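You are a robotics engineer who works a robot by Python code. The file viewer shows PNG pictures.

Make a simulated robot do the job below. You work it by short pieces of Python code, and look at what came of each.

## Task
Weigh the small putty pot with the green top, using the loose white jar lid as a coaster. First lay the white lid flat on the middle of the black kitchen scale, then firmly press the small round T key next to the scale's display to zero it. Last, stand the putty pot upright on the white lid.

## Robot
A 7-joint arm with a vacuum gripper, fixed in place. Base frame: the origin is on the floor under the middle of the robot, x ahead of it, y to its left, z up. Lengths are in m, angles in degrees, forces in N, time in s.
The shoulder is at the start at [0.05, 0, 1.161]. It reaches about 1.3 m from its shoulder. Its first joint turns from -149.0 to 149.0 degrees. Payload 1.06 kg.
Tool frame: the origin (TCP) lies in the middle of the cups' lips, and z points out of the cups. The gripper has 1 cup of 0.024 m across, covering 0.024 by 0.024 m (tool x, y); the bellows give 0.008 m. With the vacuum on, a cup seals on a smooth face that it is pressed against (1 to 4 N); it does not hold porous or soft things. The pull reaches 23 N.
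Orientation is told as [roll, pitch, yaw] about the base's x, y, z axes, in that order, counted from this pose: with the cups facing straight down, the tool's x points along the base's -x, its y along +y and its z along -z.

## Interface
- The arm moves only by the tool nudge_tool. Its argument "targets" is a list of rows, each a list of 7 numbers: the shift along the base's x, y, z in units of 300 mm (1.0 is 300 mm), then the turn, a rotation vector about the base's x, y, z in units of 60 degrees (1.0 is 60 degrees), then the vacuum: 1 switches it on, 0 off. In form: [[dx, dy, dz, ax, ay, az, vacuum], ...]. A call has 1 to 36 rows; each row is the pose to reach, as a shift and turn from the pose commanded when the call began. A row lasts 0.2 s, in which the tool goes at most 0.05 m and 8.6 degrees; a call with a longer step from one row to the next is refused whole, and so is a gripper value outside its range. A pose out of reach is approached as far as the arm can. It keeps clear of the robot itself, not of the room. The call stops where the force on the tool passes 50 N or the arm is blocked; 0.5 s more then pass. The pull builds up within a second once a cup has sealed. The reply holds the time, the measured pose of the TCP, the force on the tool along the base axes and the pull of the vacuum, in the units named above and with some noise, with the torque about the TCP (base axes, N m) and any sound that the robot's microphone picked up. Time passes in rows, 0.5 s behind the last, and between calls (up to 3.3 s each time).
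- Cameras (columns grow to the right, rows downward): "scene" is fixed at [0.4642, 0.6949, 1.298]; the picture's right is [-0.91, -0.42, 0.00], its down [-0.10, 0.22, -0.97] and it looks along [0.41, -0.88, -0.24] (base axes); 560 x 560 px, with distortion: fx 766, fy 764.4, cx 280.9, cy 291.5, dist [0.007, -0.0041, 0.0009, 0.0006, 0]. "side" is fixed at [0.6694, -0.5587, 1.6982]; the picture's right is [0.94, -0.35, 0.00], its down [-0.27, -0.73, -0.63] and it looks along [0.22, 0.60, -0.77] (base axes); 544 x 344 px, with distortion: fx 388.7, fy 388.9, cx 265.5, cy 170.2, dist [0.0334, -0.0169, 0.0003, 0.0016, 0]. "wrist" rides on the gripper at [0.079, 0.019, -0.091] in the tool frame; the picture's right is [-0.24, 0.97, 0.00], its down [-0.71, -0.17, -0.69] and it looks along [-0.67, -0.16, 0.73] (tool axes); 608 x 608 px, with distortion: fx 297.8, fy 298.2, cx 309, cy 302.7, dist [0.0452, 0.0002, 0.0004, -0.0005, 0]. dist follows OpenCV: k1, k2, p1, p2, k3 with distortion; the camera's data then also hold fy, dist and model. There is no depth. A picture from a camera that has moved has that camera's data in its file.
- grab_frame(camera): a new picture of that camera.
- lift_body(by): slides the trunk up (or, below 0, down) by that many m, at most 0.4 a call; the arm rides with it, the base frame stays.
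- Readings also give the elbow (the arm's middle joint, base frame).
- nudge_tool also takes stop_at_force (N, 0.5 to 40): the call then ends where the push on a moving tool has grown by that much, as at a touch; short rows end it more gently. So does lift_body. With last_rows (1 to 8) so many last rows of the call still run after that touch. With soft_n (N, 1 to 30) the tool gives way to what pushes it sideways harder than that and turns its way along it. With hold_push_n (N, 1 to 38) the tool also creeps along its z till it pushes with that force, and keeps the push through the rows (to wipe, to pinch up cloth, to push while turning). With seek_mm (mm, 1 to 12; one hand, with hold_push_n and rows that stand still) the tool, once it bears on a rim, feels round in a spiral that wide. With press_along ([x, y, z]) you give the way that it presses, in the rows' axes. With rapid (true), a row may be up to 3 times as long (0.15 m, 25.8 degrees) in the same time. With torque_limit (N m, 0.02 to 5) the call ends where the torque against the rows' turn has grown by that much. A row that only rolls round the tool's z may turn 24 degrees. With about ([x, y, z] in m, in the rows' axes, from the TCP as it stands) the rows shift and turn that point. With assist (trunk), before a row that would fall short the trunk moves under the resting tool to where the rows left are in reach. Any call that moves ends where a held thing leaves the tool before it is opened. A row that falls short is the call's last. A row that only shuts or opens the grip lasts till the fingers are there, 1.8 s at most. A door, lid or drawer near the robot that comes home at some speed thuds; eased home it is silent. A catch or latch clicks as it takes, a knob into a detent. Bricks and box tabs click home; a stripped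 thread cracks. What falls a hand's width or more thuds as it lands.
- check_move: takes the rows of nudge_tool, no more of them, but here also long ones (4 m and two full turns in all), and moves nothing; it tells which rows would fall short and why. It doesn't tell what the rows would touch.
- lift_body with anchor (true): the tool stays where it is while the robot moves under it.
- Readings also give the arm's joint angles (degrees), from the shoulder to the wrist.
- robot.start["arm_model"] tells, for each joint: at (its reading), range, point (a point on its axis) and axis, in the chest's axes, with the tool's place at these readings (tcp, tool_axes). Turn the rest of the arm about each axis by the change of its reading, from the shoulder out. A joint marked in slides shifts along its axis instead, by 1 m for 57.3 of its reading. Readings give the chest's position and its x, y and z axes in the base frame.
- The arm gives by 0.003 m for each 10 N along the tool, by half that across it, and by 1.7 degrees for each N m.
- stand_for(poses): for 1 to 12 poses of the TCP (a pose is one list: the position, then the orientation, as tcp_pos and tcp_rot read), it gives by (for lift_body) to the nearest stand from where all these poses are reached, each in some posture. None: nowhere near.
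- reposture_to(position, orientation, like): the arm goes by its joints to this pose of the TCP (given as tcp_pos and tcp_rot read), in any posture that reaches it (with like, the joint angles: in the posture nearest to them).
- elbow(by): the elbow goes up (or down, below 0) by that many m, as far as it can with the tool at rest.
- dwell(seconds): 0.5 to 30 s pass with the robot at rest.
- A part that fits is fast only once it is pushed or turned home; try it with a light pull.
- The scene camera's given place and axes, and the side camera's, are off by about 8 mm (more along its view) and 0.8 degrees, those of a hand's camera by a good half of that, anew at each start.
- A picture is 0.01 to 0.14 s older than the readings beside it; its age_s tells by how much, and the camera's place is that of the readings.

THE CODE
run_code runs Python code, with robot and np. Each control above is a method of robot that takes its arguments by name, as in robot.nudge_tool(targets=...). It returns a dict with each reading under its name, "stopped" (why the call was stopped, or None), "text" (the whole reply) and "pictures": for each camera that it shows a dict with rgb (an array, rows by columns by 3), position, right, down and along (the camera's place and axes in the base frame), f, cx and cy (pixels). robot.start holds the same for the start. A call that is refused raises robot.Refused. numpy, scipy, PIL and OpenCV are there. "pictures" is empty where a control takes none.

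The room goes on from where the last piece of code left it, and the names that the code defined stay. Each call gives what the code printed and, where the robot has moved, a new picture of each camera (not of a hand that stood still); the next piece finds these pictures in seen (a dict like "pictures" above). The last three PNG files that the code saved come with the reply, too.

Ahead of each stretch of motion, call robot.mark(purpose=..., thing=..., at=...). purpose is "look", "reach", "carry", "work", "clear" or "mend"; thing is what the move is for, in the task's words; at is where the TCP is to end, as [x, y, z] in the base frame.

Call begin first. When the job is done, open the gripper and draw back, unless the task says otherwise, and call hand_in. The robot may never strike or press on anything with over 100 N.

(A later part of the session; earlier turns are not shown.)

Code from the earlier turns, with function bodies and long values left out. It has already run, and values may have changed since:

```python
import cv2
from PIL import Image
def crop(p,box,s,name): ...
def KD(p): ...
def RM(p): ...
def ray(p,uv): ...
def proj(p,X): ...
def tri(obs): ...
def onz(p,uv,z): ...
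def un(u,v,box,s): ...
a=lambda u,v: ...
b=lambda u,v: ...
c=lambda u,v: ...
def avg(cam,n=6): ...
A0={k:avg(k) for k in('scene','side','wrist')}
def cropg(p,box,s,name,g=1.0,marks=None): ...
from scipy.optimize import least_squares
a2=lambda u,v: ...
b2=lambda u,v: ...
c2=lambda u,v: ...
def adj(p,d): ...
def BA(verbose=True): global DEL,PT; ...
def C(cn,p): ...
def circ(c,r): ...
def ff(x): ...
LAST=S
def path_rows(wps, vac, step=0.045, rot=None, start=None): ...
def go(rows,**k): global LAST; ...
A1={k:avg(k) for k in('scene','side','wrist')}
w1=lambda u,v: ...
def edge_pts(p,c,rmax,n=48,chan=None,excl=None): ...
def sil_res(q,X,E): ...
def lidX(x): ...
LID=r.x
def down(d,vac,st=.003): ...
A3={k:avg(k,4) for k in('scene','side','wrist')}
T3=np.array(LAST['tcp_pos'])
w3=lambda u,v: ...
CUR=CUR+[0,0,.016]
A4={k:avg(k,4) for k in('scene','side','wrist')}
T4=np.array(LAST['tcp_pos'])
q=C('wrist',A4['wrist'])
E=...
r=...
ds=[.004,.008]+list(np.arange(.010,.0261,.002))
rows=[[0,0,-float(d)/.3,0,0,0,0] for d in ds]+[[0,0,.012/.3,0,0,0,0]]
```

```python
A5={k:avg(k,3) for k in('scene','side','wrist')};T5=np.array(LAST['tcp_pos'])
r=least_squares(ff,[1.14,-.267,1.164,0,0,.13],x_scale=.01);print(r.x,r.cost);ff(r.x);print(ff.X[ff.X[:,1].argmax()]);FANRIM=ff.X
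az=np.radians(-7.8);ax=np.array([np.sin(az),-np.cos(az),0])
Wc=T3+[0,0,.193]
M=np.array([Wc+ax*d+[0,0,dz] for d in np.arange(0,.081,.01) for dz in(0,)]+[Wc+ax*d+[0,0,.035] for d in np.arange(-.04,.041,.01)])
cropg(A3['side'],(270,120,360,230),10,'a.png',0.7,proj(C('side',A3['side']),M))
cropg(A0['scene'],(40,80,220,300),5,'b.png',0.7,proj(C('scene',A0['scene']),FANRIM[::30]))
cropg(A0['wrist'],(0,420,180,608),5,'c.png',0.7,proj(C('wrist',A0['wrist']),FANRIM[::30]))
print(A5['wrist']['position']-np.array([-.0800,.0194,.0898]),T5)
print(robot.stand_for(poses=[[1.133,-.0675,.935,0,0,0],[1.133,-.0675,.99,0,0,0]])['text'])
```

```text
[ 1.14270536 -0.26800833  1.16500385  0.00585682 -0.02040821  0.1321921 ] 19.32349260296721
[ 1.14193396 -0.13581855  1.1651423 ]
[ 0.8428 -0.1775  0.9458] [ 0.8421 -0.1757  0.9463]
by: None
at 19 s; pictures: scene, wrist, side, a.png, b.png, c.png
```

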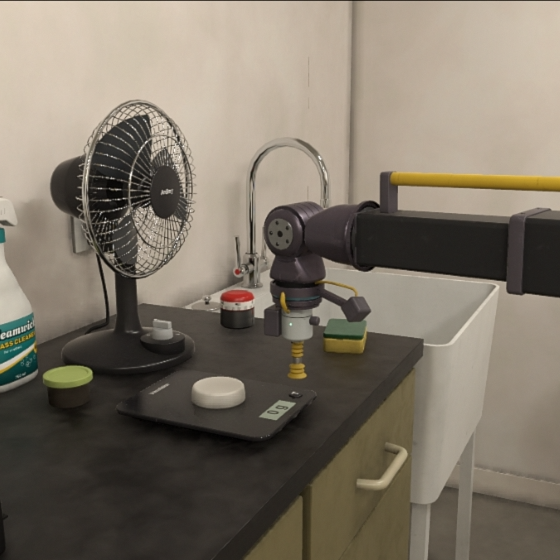

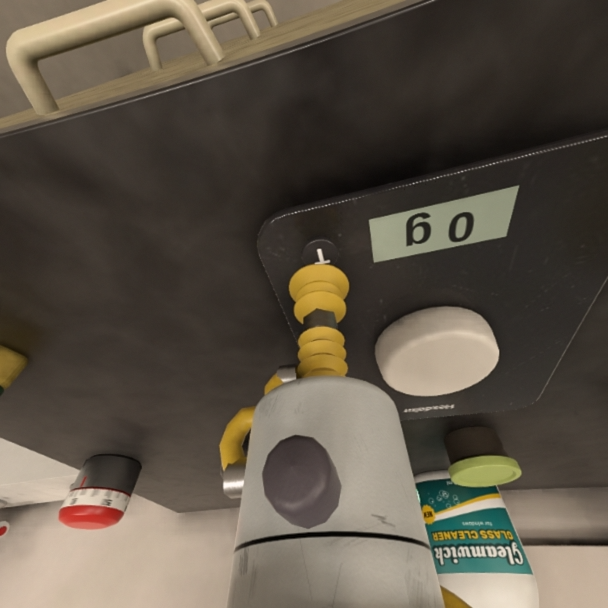

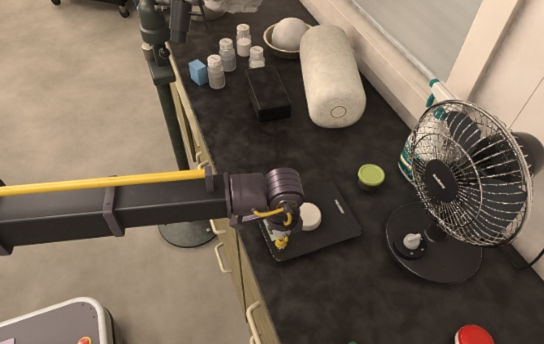

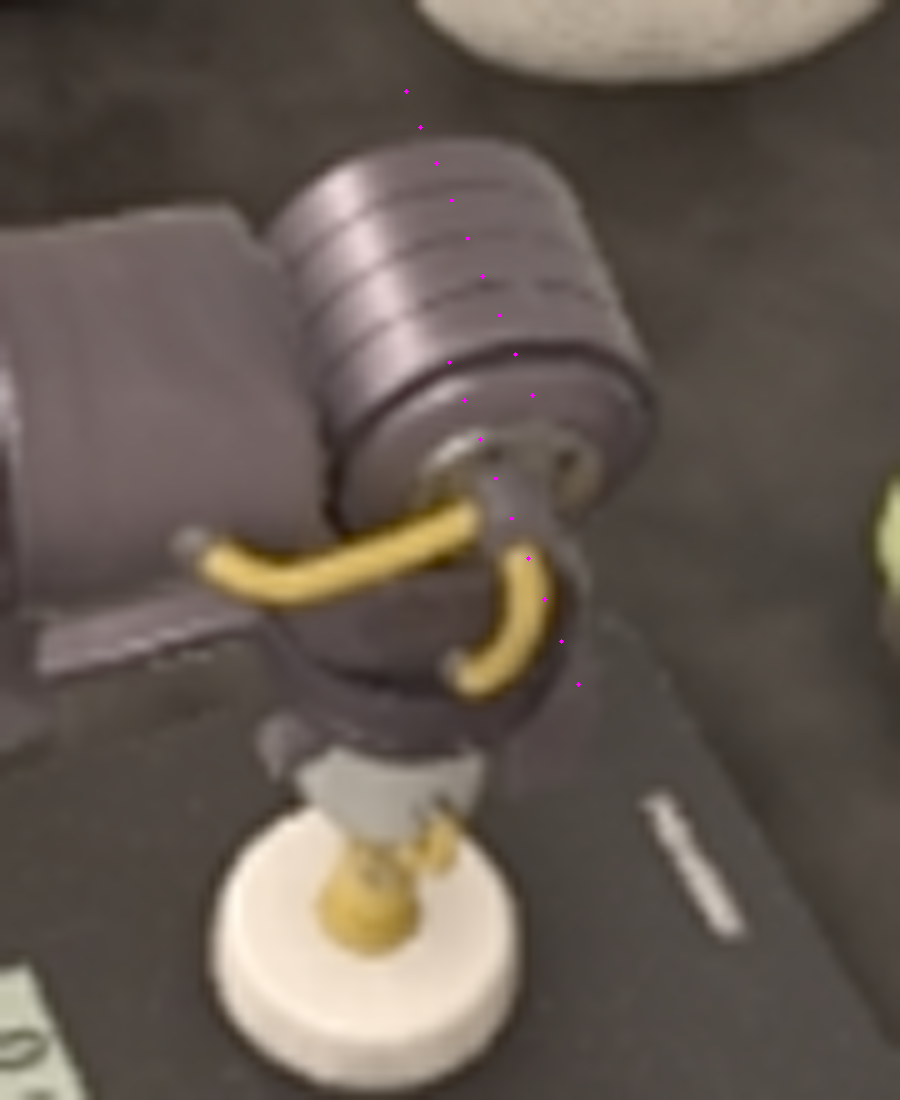

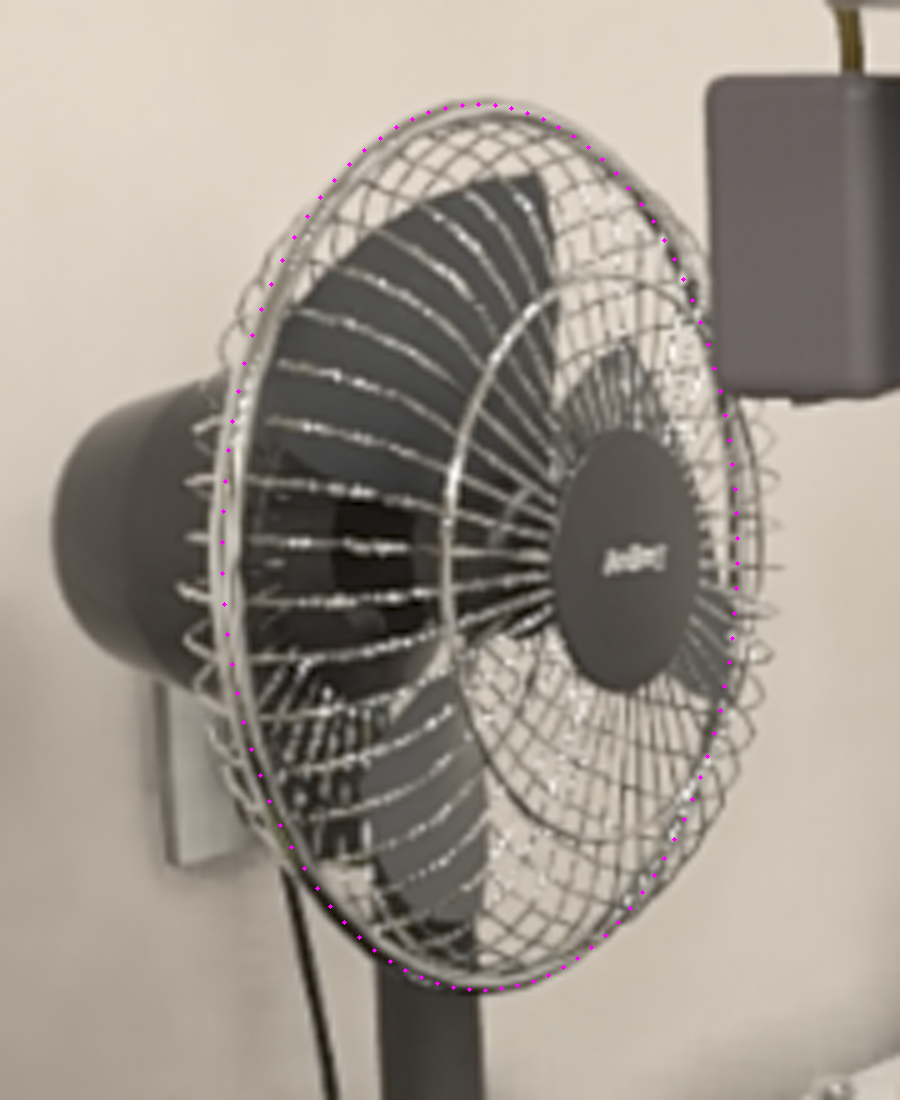

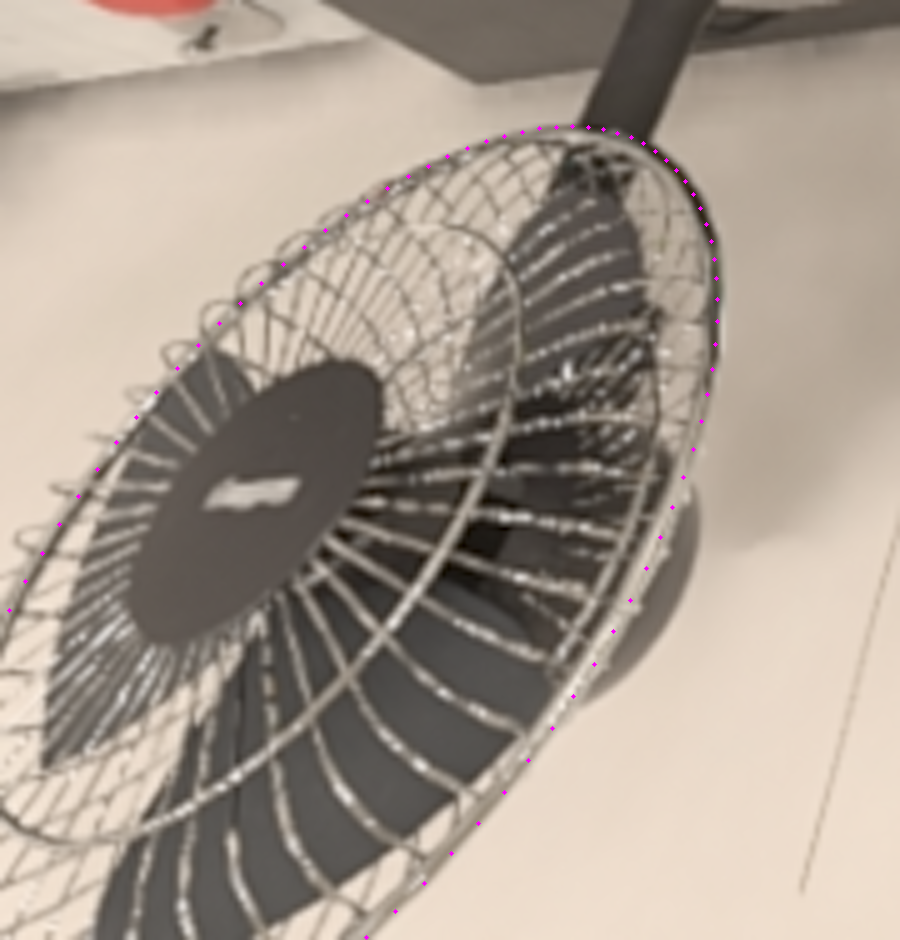

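```python
CUR=np.array([0.8448,-0.1748,0.9455])
for t in [(1.133,-.0675,.99),(1.133,-.0675,.94),(1.133,-.0675,.93),(1.125,-.0675,.935),(1.115,-.0675,.935),(1.10,-.0675,.935)]:
    print(t,robot.check_move(targets=[list(map(float,(np.array(t)-CUR)/.3))+[0,0,0,0]])['text'],robot.stand_for(poses=[list(t)+[0,0,0]])['text'])
```

```text
(1.133, -0.0675, 0.99) every row is in reach by: None
(1.133, -0.0675, 0.94) every row is in reach by: None
(1.133, -0.0675, 0.93) every row is in reach by: None
(1.125, -0.0675, 0.935) every row is in reach by: None
(1.115, -0.0675, 0.935) every row is in reach by: None
(1.1, -0.0675, 0.935) every row is in reach by: None
at 19 s; pictures: scene, wrist, side
```

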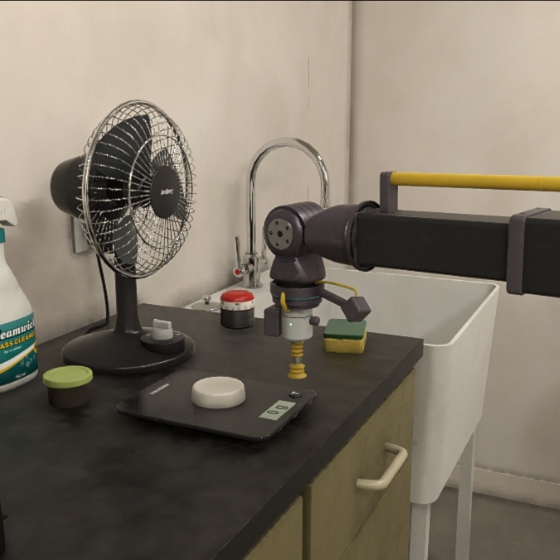

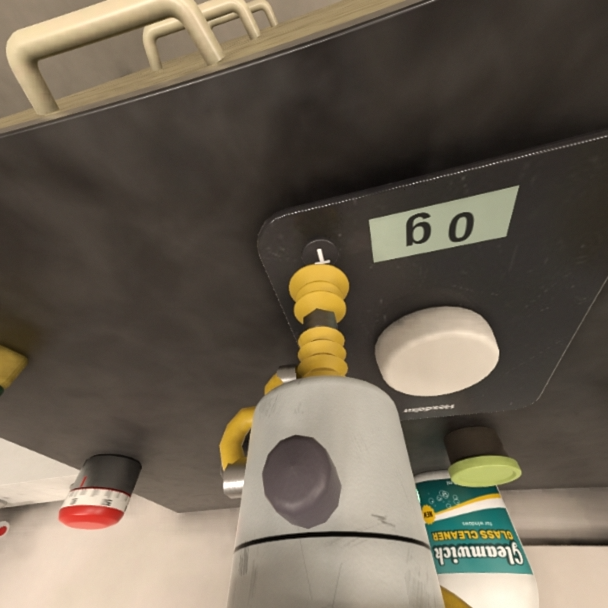

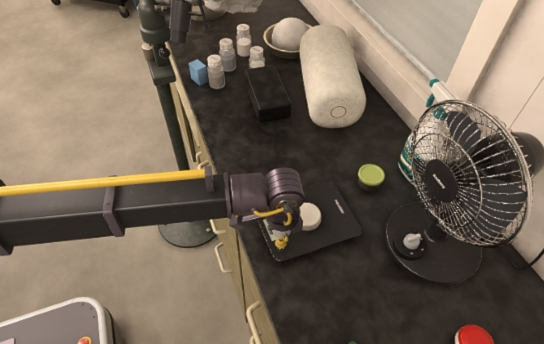

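```python
CUR=np.array([0.8440,-0.1752,0.9458])
rows=path_rows([[0.85,-0.17,0.995],[1.03,-0.055,1.0],[1.131,-0.057,0.995],[1.1325,-0.063,0.965]],0,step=.04,start=CUR)
print((np.array(rows)[:,:3]*.3+CUR).round(3),robot.check_move(targets=rows)['text'])
robot.mark(purpose='reach',thing='putty pot with the green top',at=[1.133,-0.0665,0.939])
go(rows)
```

```text
[[ 0.845 -0.174  0.955]
 [ 0.851 -0.17   0.976]
 [ 0.876 -0.153  0.991]
 [ 0.909 -0.132  0.996]
 [ 0.942 -0.111  0.998]
 [ 0.976 -0.091  0.998]
 [ 1.011 -0.074  0.999]
 [ 1.048 -0.06   0.999]
 [ 1.086 -0.056  0.997]
 [ 1.121 -0.058  0.991]
 [ 1.132 -0.061  0.974]
 [ 1.132 -0.063  0.965]] every row is in reach
t: 21.3
tcp_pos: [1.1333, -0.063, 0.9665]
tcp_rot: [0.0, -0.1, 0.0]
wrist_force: [0.2, -0.1, 0.0]
ft_torque: [0.02, -0.01, 0.03]
pull: 0.2
joint angles: [3.3, 89.9, 17.3, 17.3, 0.0, -89.9, -3.3]
elbow: [1.0336, -0.0551, 1.1605]
joints allow a turn about the tool's z of: [170.0, -160.0]
trunk travel left (down, up): [-0.656, 0.054]
chest position: [0.0007, 0.0003, 1.1605]
chest axes: [[1.0, 0.0, -0.0001], [0.0, 1.0, 0.0], [0.0001, 0.0, 1.0]]
at 21 s; pictures: scene, wrist, side
```

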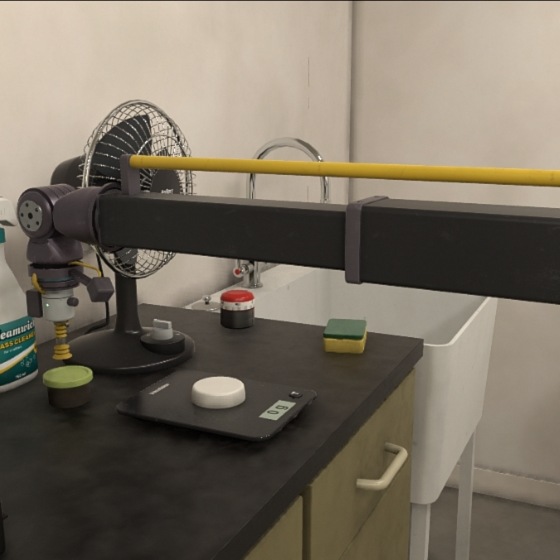

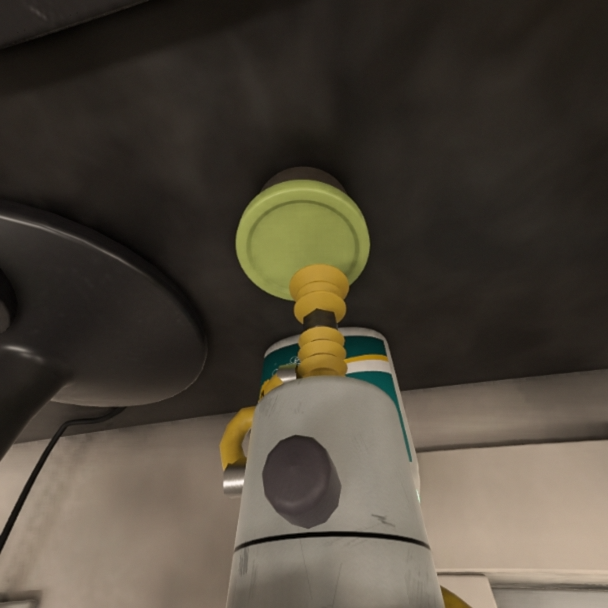

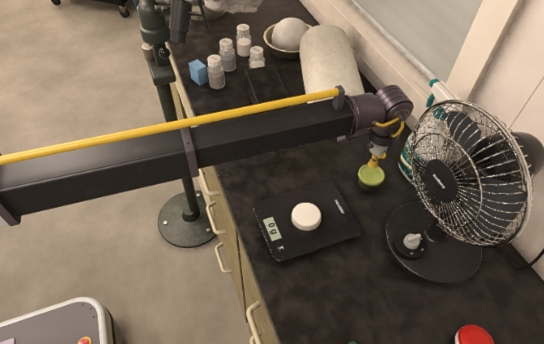

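```python
A6={k:avg(k,4) for k in('scene','side','wrist')};T6=np.array(LAST['tcp_pos'])
print(A6['wrist']['position']-np.array([-.0800,.0194,.0898]),T6)
gr=lambda im:im[...,1]
E=[('wrist',A6['wrist'],edge_pts(A6['wrist'],(303,241),80,chan=gr,excl=lambda u,v:v>255 and 285<u<355)),
('scene',A0['scene'],edge_pts(A0['scene'],(68,376),29,chan=gr)),
('side',A0['side'],edge_pts(A0['side'],(371,174.5),17,chan=gr))]
def potX(x): return np.vstack([circ([x[0],x[1],x[2]],x[3]-.001),circ([x[0],x[1],x[2]-.001],x[3]),circ([x[0],x[1],x[4]],x[3])])
r=least_squares(lambda x:np.concatenate([sil_res(C(cn,p),potX(x),e) for cn,p,e in E]),[1.133,-.067,.94,.032,.932],x_scale=.01,loss='soft_l1');print(r.x,r.cost,np.abs(r.fun).mean());POT=r.x
cropg(A6['wrist'],(220,150,390,330),5,'a.png',0.7,proj(C('wrist',A6['wrist']),np.vstack([circ(POT[:3],POT[3]),circ([POT[0],POT[1],.901],.027)])))
cropg(A6['side'],(330,70,470,210),7,'b.png',0.8)
cropg(A6['scene'],(0,300,130,420),7,'c.png',0.7,proj(C('scene',A6['scene']),np.vstack([T6,circ(POT[:3],POT[3]),circ([POT[0],POT[1],.901],.027)])))
```

```text
[ 1.1347 -0.0618  0.9666] [ 1.1333 -0.063   0.9665]
[ 1.13418648 -0.06796525  0.94036709  0.0323609   0.93159455] 10.403891261225628 0.26152800971963946
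at 21 s; pictures: a.png, b.png, c.png
```

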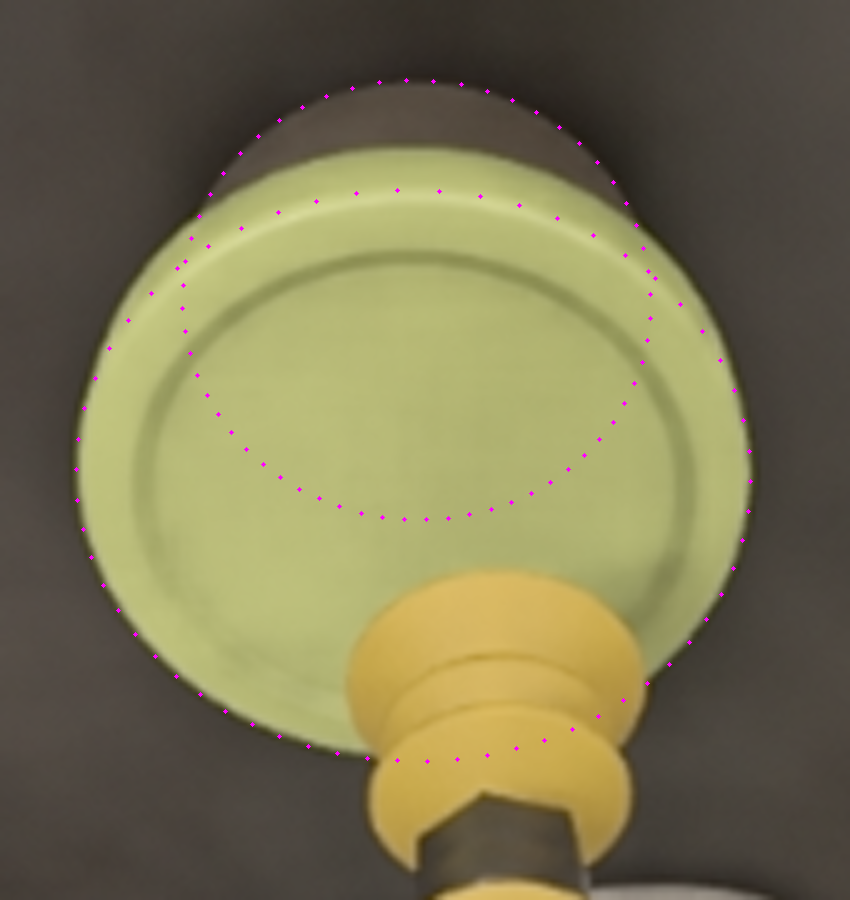

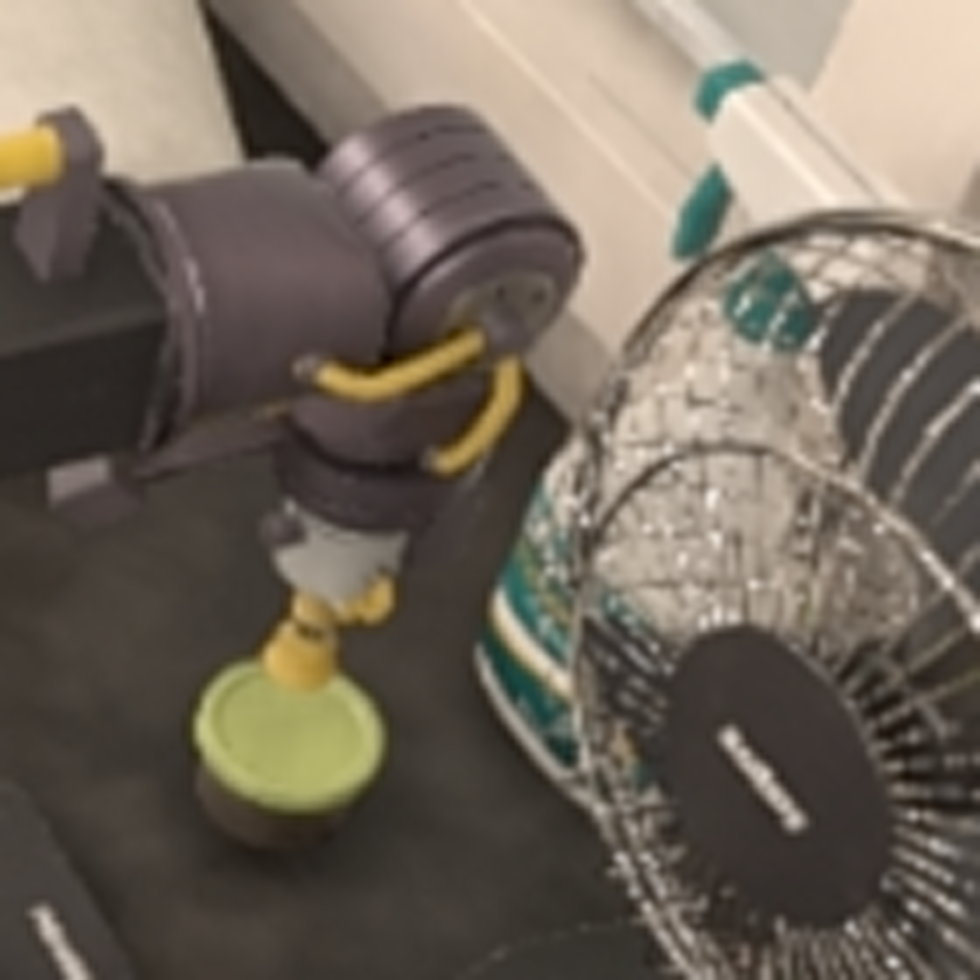

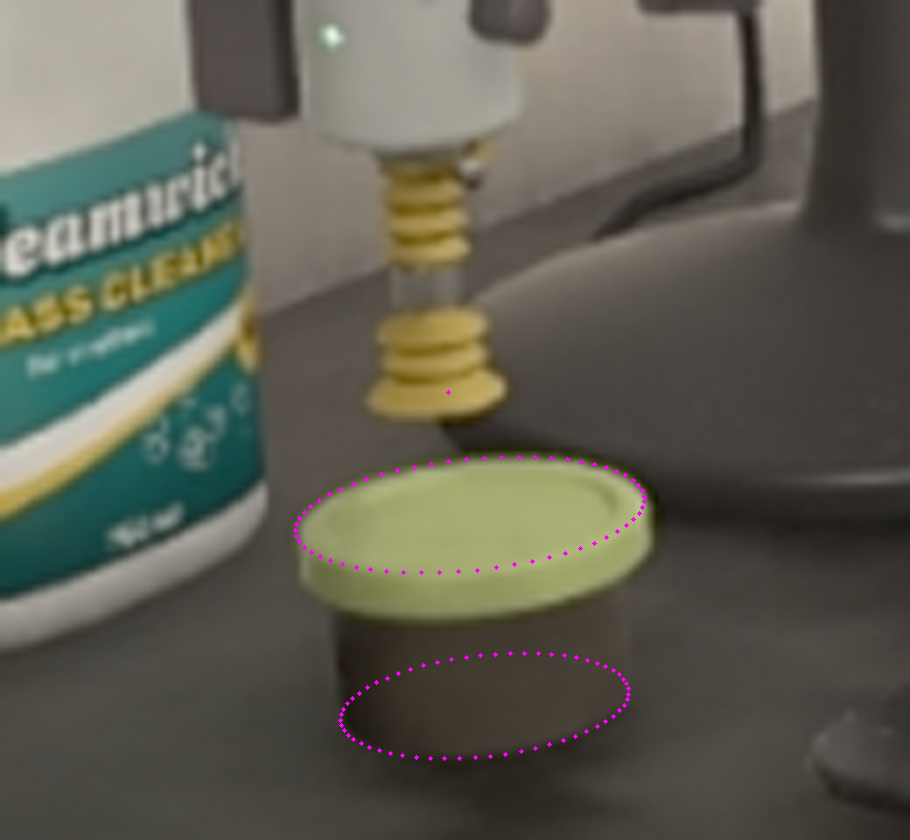

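```python
robot.mark(purpose='reach',thing='putty pot with the green top',at=[1.1335,-0.0675,0.939])
rows=[]
for d in [.005,.010,.015,.020,.023,.026,.029,.032,.035]:
    u=min(1,d/.02);rows.append([-.0006*u/.3,-.005*u/.3,-d/.3,0,0,0,1 if d>=.02 else 0])
go(rows,stop_at_force=2.5)
```

```text
t: 23.5
tcp_pos: [1.1308, -0.068, 0.9401]
tcp_rot: [0.0, -0.1, 0.0]
wrist_force: [-1.0, 0.6, -0.3]
ft_torque: [-0.02, -0.03, -0.01]
pull: 22.8
joint angles: [3.6, 88.6, 17.3, 17.3, 0.0, -88.6, -3.6]
elbow: [1.0325, -0.0609, 1.135]
joints allow a turn about the tool's z of: [170.0, -160.0]
trunk travel left (down, up): [-0.656, 0.054]
chest position: [0.0006, 0.0003, 1.1604]
chest axes: [[1.0, 0.0, 0.0], [0.0, 1.0, 0.0], [0.0, 0.0, 1.0]]
stopped in row 8: the force on the tool changed by as much as was asked; the commanded pose now lies on the row's line, as far along as the tool got
at 24 s; pictures: scene, wrist, side
```

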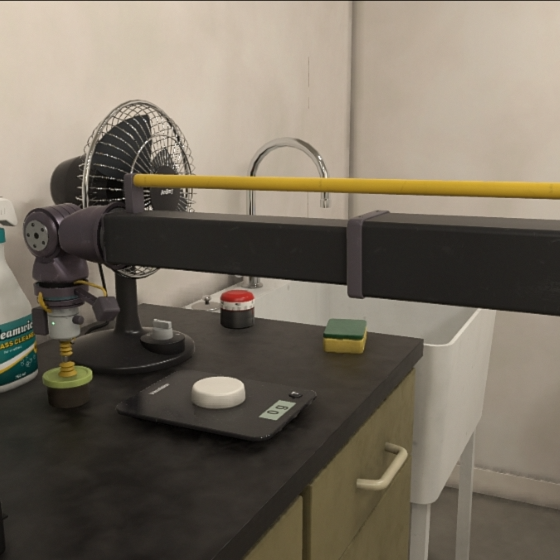

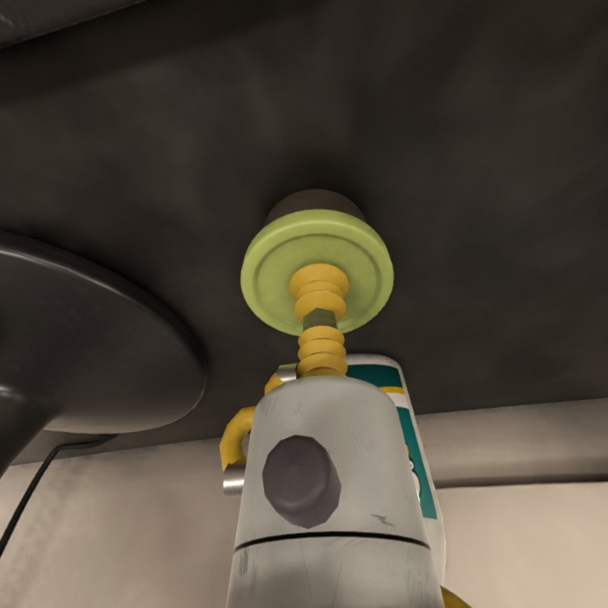

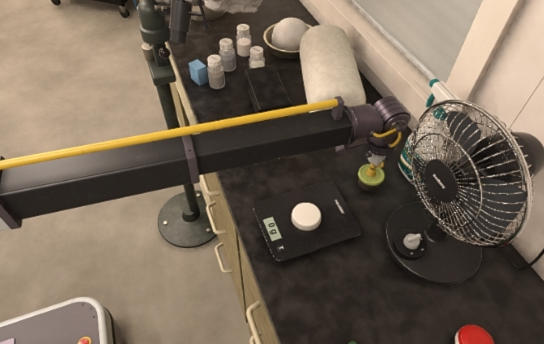

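```python
print(seen['wrist']['position']-np.array([-.0800,.0194,.0898]))
CUR=np.array([1.1322,-0.068,0.940])
rows=path_rows([[1.131,-0.060,1.02],[1.04,-0.062,1.025],[0.931,-0.1203,1.025],[0.931,-0.1203,0.992]],1,step=.032,start=CUR)
print((np.array(rows)[:,:3]*.3+CUR).round(3),robot.check_move(targets=rows)['text'])
robot.mark(purpose='carry',thing='putty pot with the green top',at=[0.931,-0.1203,0.977])
go(rows)
```

```text
[ 1.1318 -0.0674  0.9412]
[[ 1.132 -0.067  0.947]
 [ 1.132 -0.065  0.965]
 [ 1.129 -0.063  0.994]
 [ 1.109 -0.061  1.017]
 [ 1.078 -0.061  1.023]
 [ 1.047 -0.066  1.024]
 [ 1.017 -0.076  1.025]
 [ 0.988 -0.09   1.025]
 [ 0.96  -0.105  1.024]
 [ 0.936 -0.118  1.016]
 [ 0.931 -0.12   0.999]
 [ 0.931 -0.12   0.992]] every row is in reach
t: 26.4
tcp_pos: [0.9324, -0.1191, 0.9909]
tcp_rot: [0.0, -0.1, 0.0]
wrist_force: [0.0, 0.1, -0.6]
ft_torque: [0.03, -0.03, -0.02]
pull: 23.8
joint angles: [7.7, 91.5, 11.7, 11.7, 0.0, -91.5, -7.7]
elbow: [0.8321, -0.1056, 1.1794]
joints allow a turn about the tool's z of: [180.0, -160.0]
trunk travel left (down, up): [-0.656, 0.054]
chest position: [0.0006, 0.0003, 1.1605]
chest axes: [[1.0, 0.0, 0.0], [0.0, 1.0, 0.0], [0.0, 0.0, 1.0]]
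at 26 s; pictures: scene, wrist, side
```

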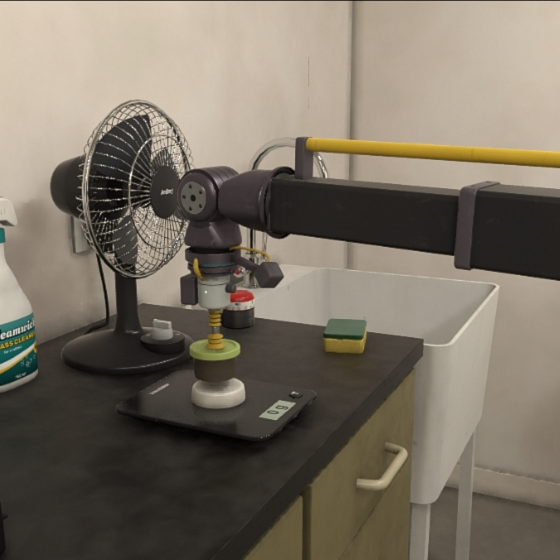

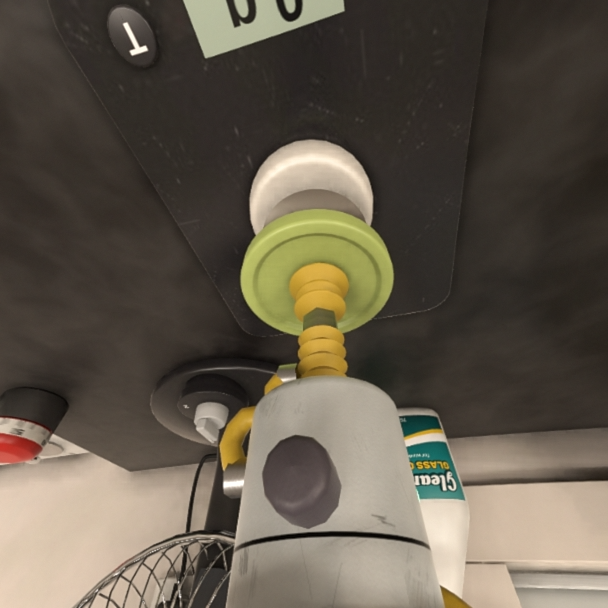

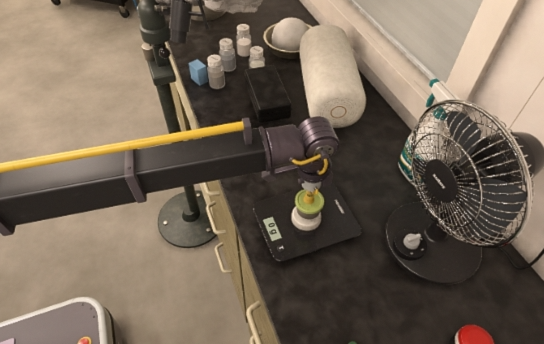

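```python
A7={k:avg(k,4) for k in('scene','side','wrist')};T7=np.array(LAST['tcp_pos'])
print(A7['wrist']['position']-np.array([-.0800,.0194,.0898]),T7)
q=C('wrist',A7['wrist'])
e=edge_pts(A7['wrist'],(317,273),88,chan=lambda im:im[...,1]-im[...,2],excl=lambda u,v:v>290 and 285<u<355)
r=least_squares(lambda x:sil_res(q,potX([x[0],x[1],x[2],POT[3],x[2]-.0088]),e),T7,x_scale=.01,loss='soft_l1');print('pot',r.x,np.abs(r.fun).mean());pp=r.x
e=edge_pts(A7['wrist'],(311,200),72,chan=lambda im:im[...,0],excl=lambda u,v:v>208)
r=least_squares(lambda x:sil_res(q,lidX([x[0],x[1],.9372,LID[3],.9193]),e),T7[:2],x_scale=.01,loss='soft_l1');print('lid',r.x,np.abs(r.fun).mean());ll=r.x
print(ll-pp[:2])
cropg(A7['scene'],(170,310,270,420),8,'a.png',0.7,proj(C('scene',A7['scene']),np.vstack([circ(pp,POT[3]),circ([*ll,.9193],LID[3])])))
cropg(A7['wrist'],(230,125,405,345),4,'b.png',0.8,proj(q,np.vstack([circ(pp-[0,0,.0394],.027),circ([*ll,.9193],LID[3])])))
```

```text
[ 0.9324 -0.1195  0.9914] [ 0.9324 -0.1191  0.9909]
pot [ 0.93398689 -0.11975114  0.99083643] 0.0970017293399198
lid [ 0.93025229 -0.12057386] 0.309585287152119
[-0.00373459 -0.00082272]
at 26 s; pictures: a.png, b.png
```

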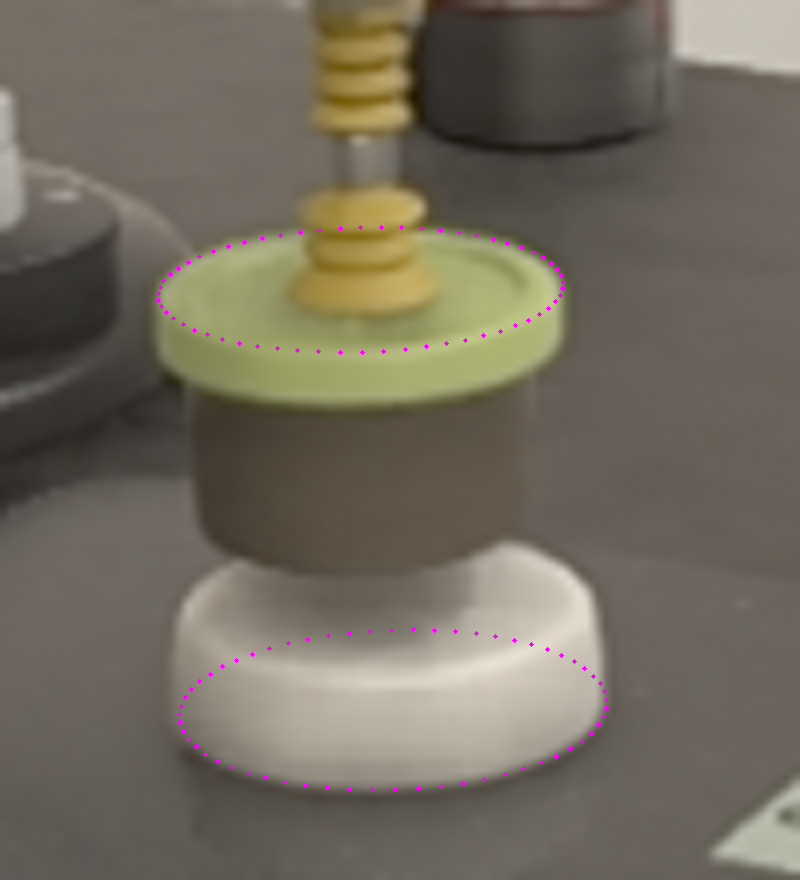

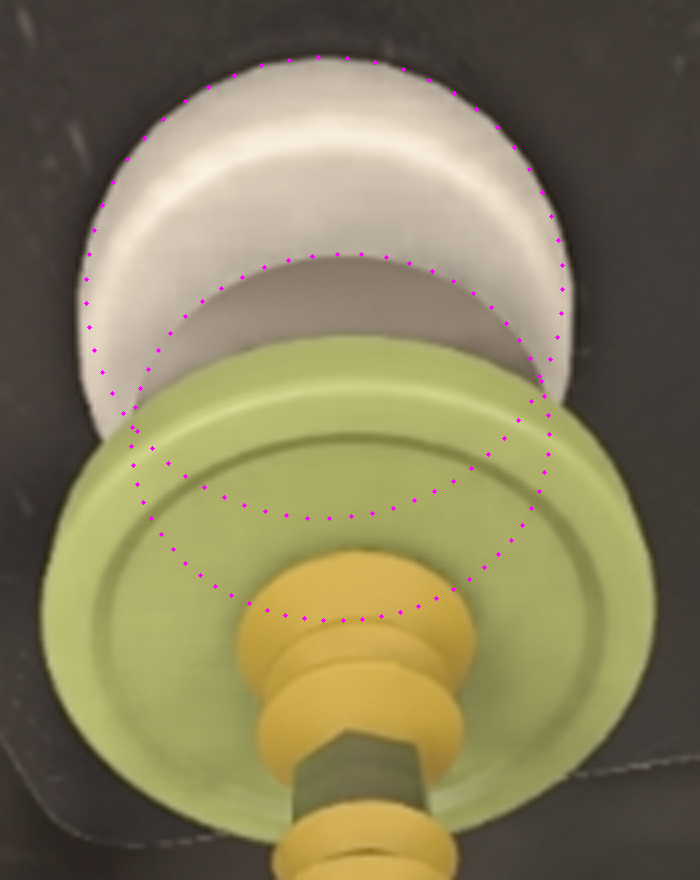

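```python
robot.mark(purpose='carry',thing='putty pot with the green top',at=[0.9296,-0.1202,0.977])
rows=[]
for d in [.004,.008,.011,.0135,.016,.0185,.021,.0235]:
    u=min(1,d/.008);rows.append([-.0026*u/.3,-.0007*u/.3,-d/.3,0,0,0,1])
go(rows,stop_at_force=2.5)
p=robot.grab_frame(camera='scene')['pictures']['scene'];cropg(p,(170,320,320,440),7,'a.png',.8)
```

```text
t: 28.1
tcp_pos: [0.9278, -0.1214, 0.9786]
tcp_rot: [0.0, -0.1, 0.0]
wrist_force: [-0.3, -0.8, 1.3]
ft_torque: [-0.03, -0.04, 0.02]
pull: 23.0
joint angles: [7.8, 90.7, 11.7, 11.7, 0.0, -90.7, -7.8]
elbow: [0.8297, -0.1078, 1.1701]
joints allow a turn about the tool's z of: [180.0, -160.0]
trunk travel left (down, up): [-0.656, 0.054]
chest position: [0.0006, 0.0003, 1.1604]
chest axes: [[1.0, 0.0, 0.0], [0.0, 1.0, 0.0], [0.0, 0.0, 1.0]]
stopped in row 6: the force on the tool changed by as much as was asked; the commanded pose now lies on the row's line, as far along as the tool got
at 28 s; pictures: scene, wrist, side, a.png
```

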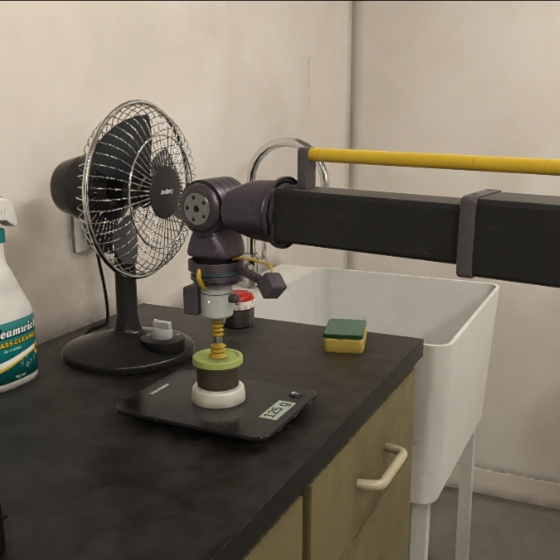

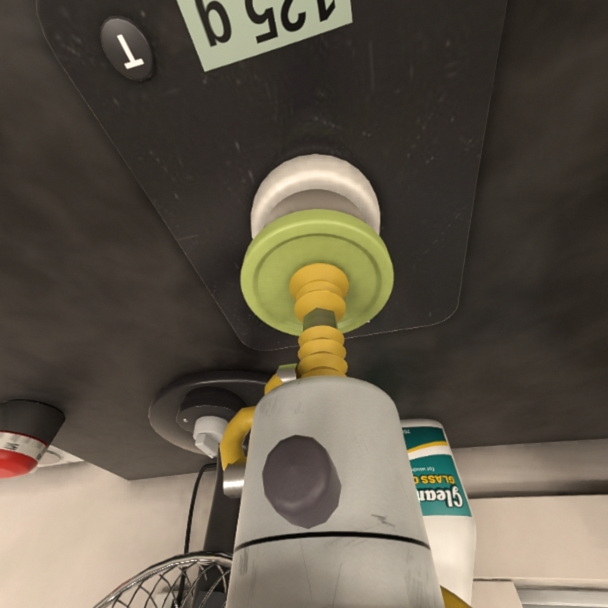

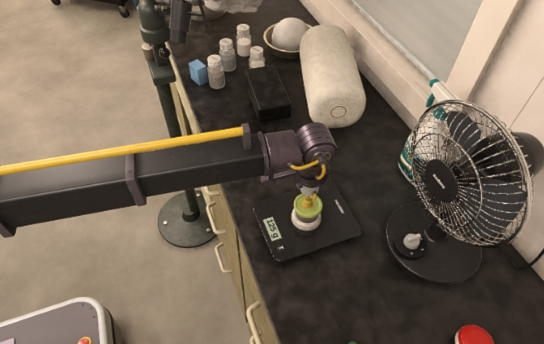

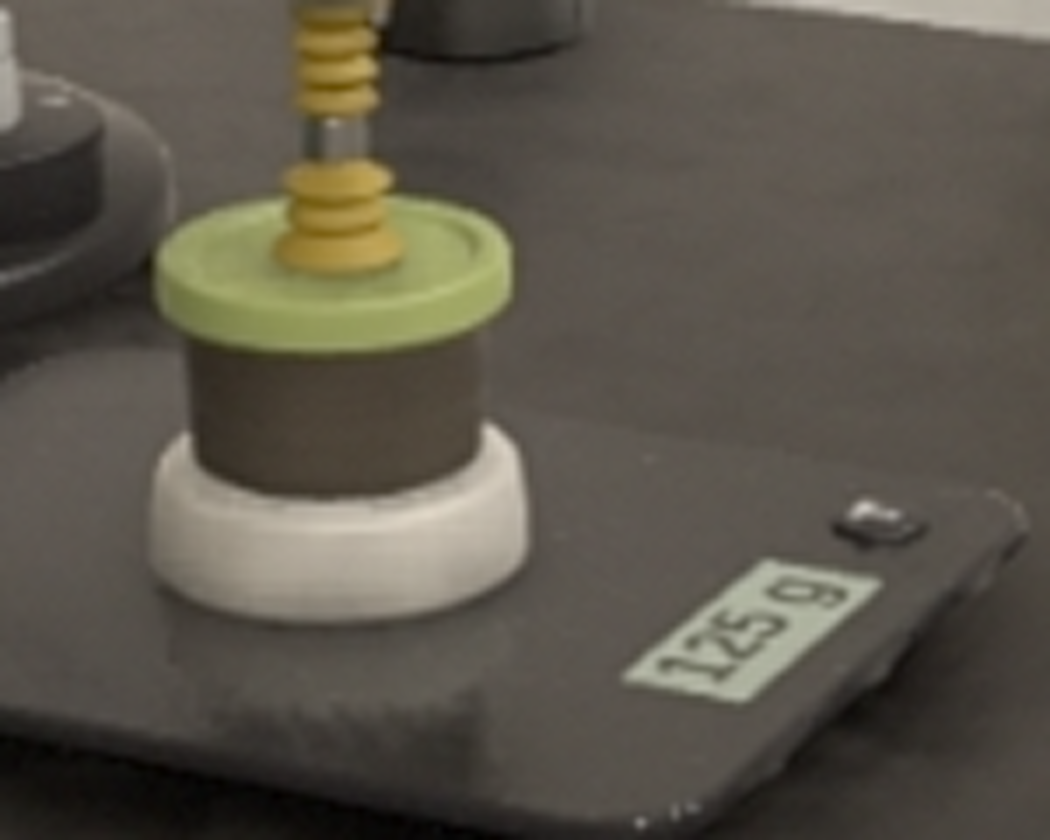

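```python
CUR=np.array([0.9284,-0.121,0.9785])
robot.mark(purpose='clear',thing='putty pot with the green top',at=[0.82,-0.11,1.12])
rows=[[0,0,0,0,0,0,0]]*3+path_rows([[0.9284,-0.121,1.07],[0.82,-0.11,1.12]],0,step=.04,start=CUR)
go(rows)
F={k:avg(k,3) for k in('scene','side','wrist')}
cropg(F['scene'],(170,320,320,450),6,'a.png',.8)
d=np.abs(F['scene']['rgbf']-A0['scene']['rgbf']).max(2);Image.fromarray(np.clip(d*4,0,255).astype(np.uint8)).save('b.png')
```

```text
t: 30.9
tcp_pos: [0.8195, -0.1095, 1.1203]
tcp_rot: [0.0, -0.1, 0.0]
wrist_force: [0.3, 0.2, -0.1]
ft_torque: [-0.03, 0.02, 0.03]
pull: 0.0
joint angles: [8.1, 101.1, 8.9, 8.9, 0.0, -101.1, -8.0]
elbow: [0.7223, -0.0956, 1.2943]
joints allow a turn about the tool's z of: [180.0, -160.0]
trunk travel left (down, up): [-0.656, 0.054]
chest position: [0.0006, 0.0003, 1.1604]
chest axes: [[1.0, 0.0, 0.0], [0.0, 1.0, 0.0], [0.0, 0.0, 1.0]]
at 31 s; pictures: scene, wrist, side, a.png, b.png
```

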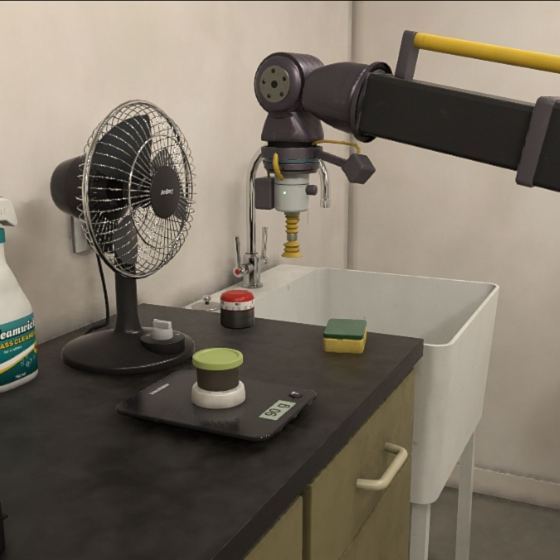

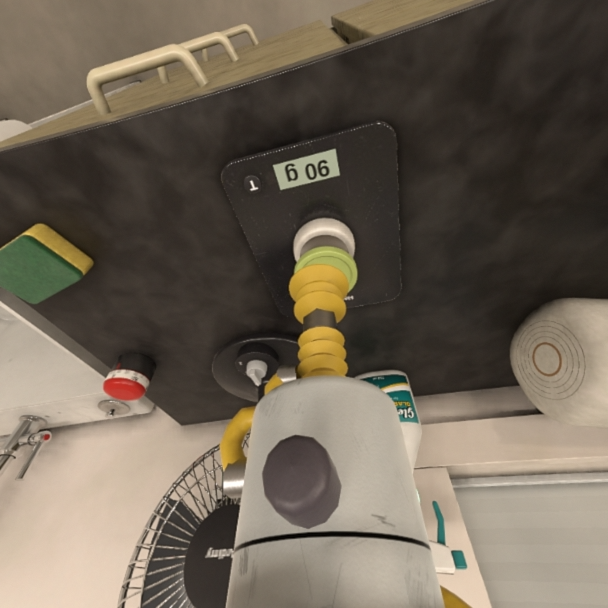

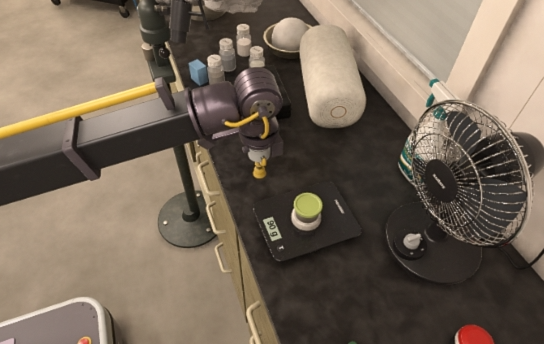

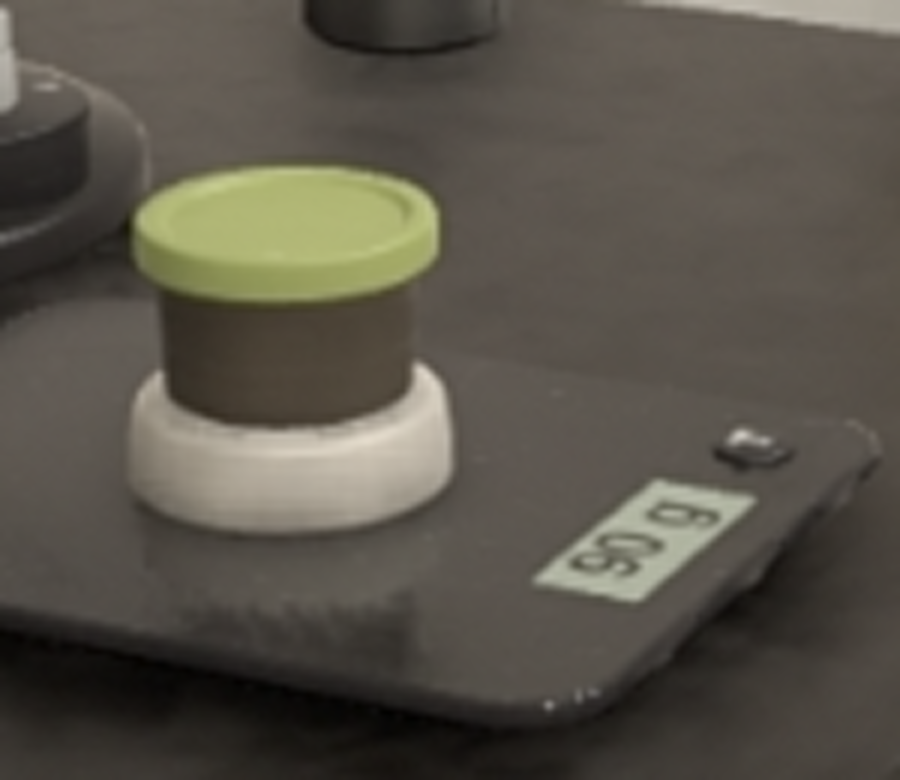

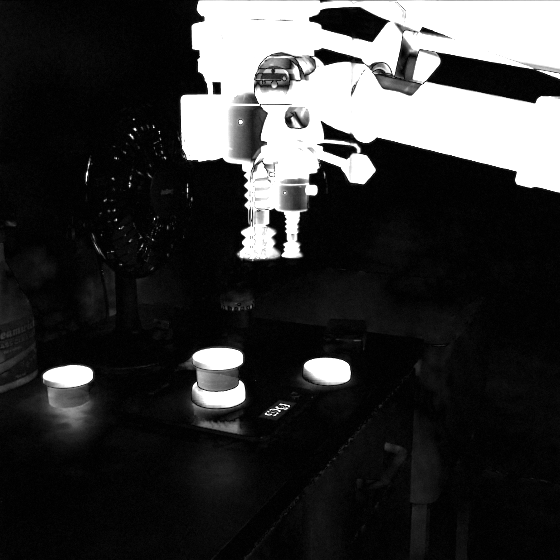

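```python
ims=[cv2.resize(A['scene']['rgb'][282:335,212:262],None,fx=5,fy=5,interpolation=cv2.INTER_CUBIC) for A in(A0,A1,A3,A5,A6,F)]
Image.fromarray(np.hstack(ims)).save('a.png')
```

```text
at 31 s; pictures: a.png
```

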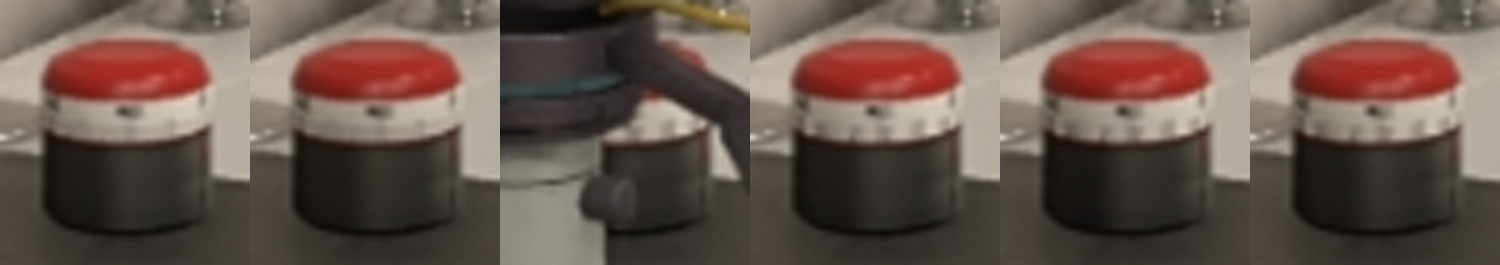

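Request:
hand_in()

```text
Handed in.
```

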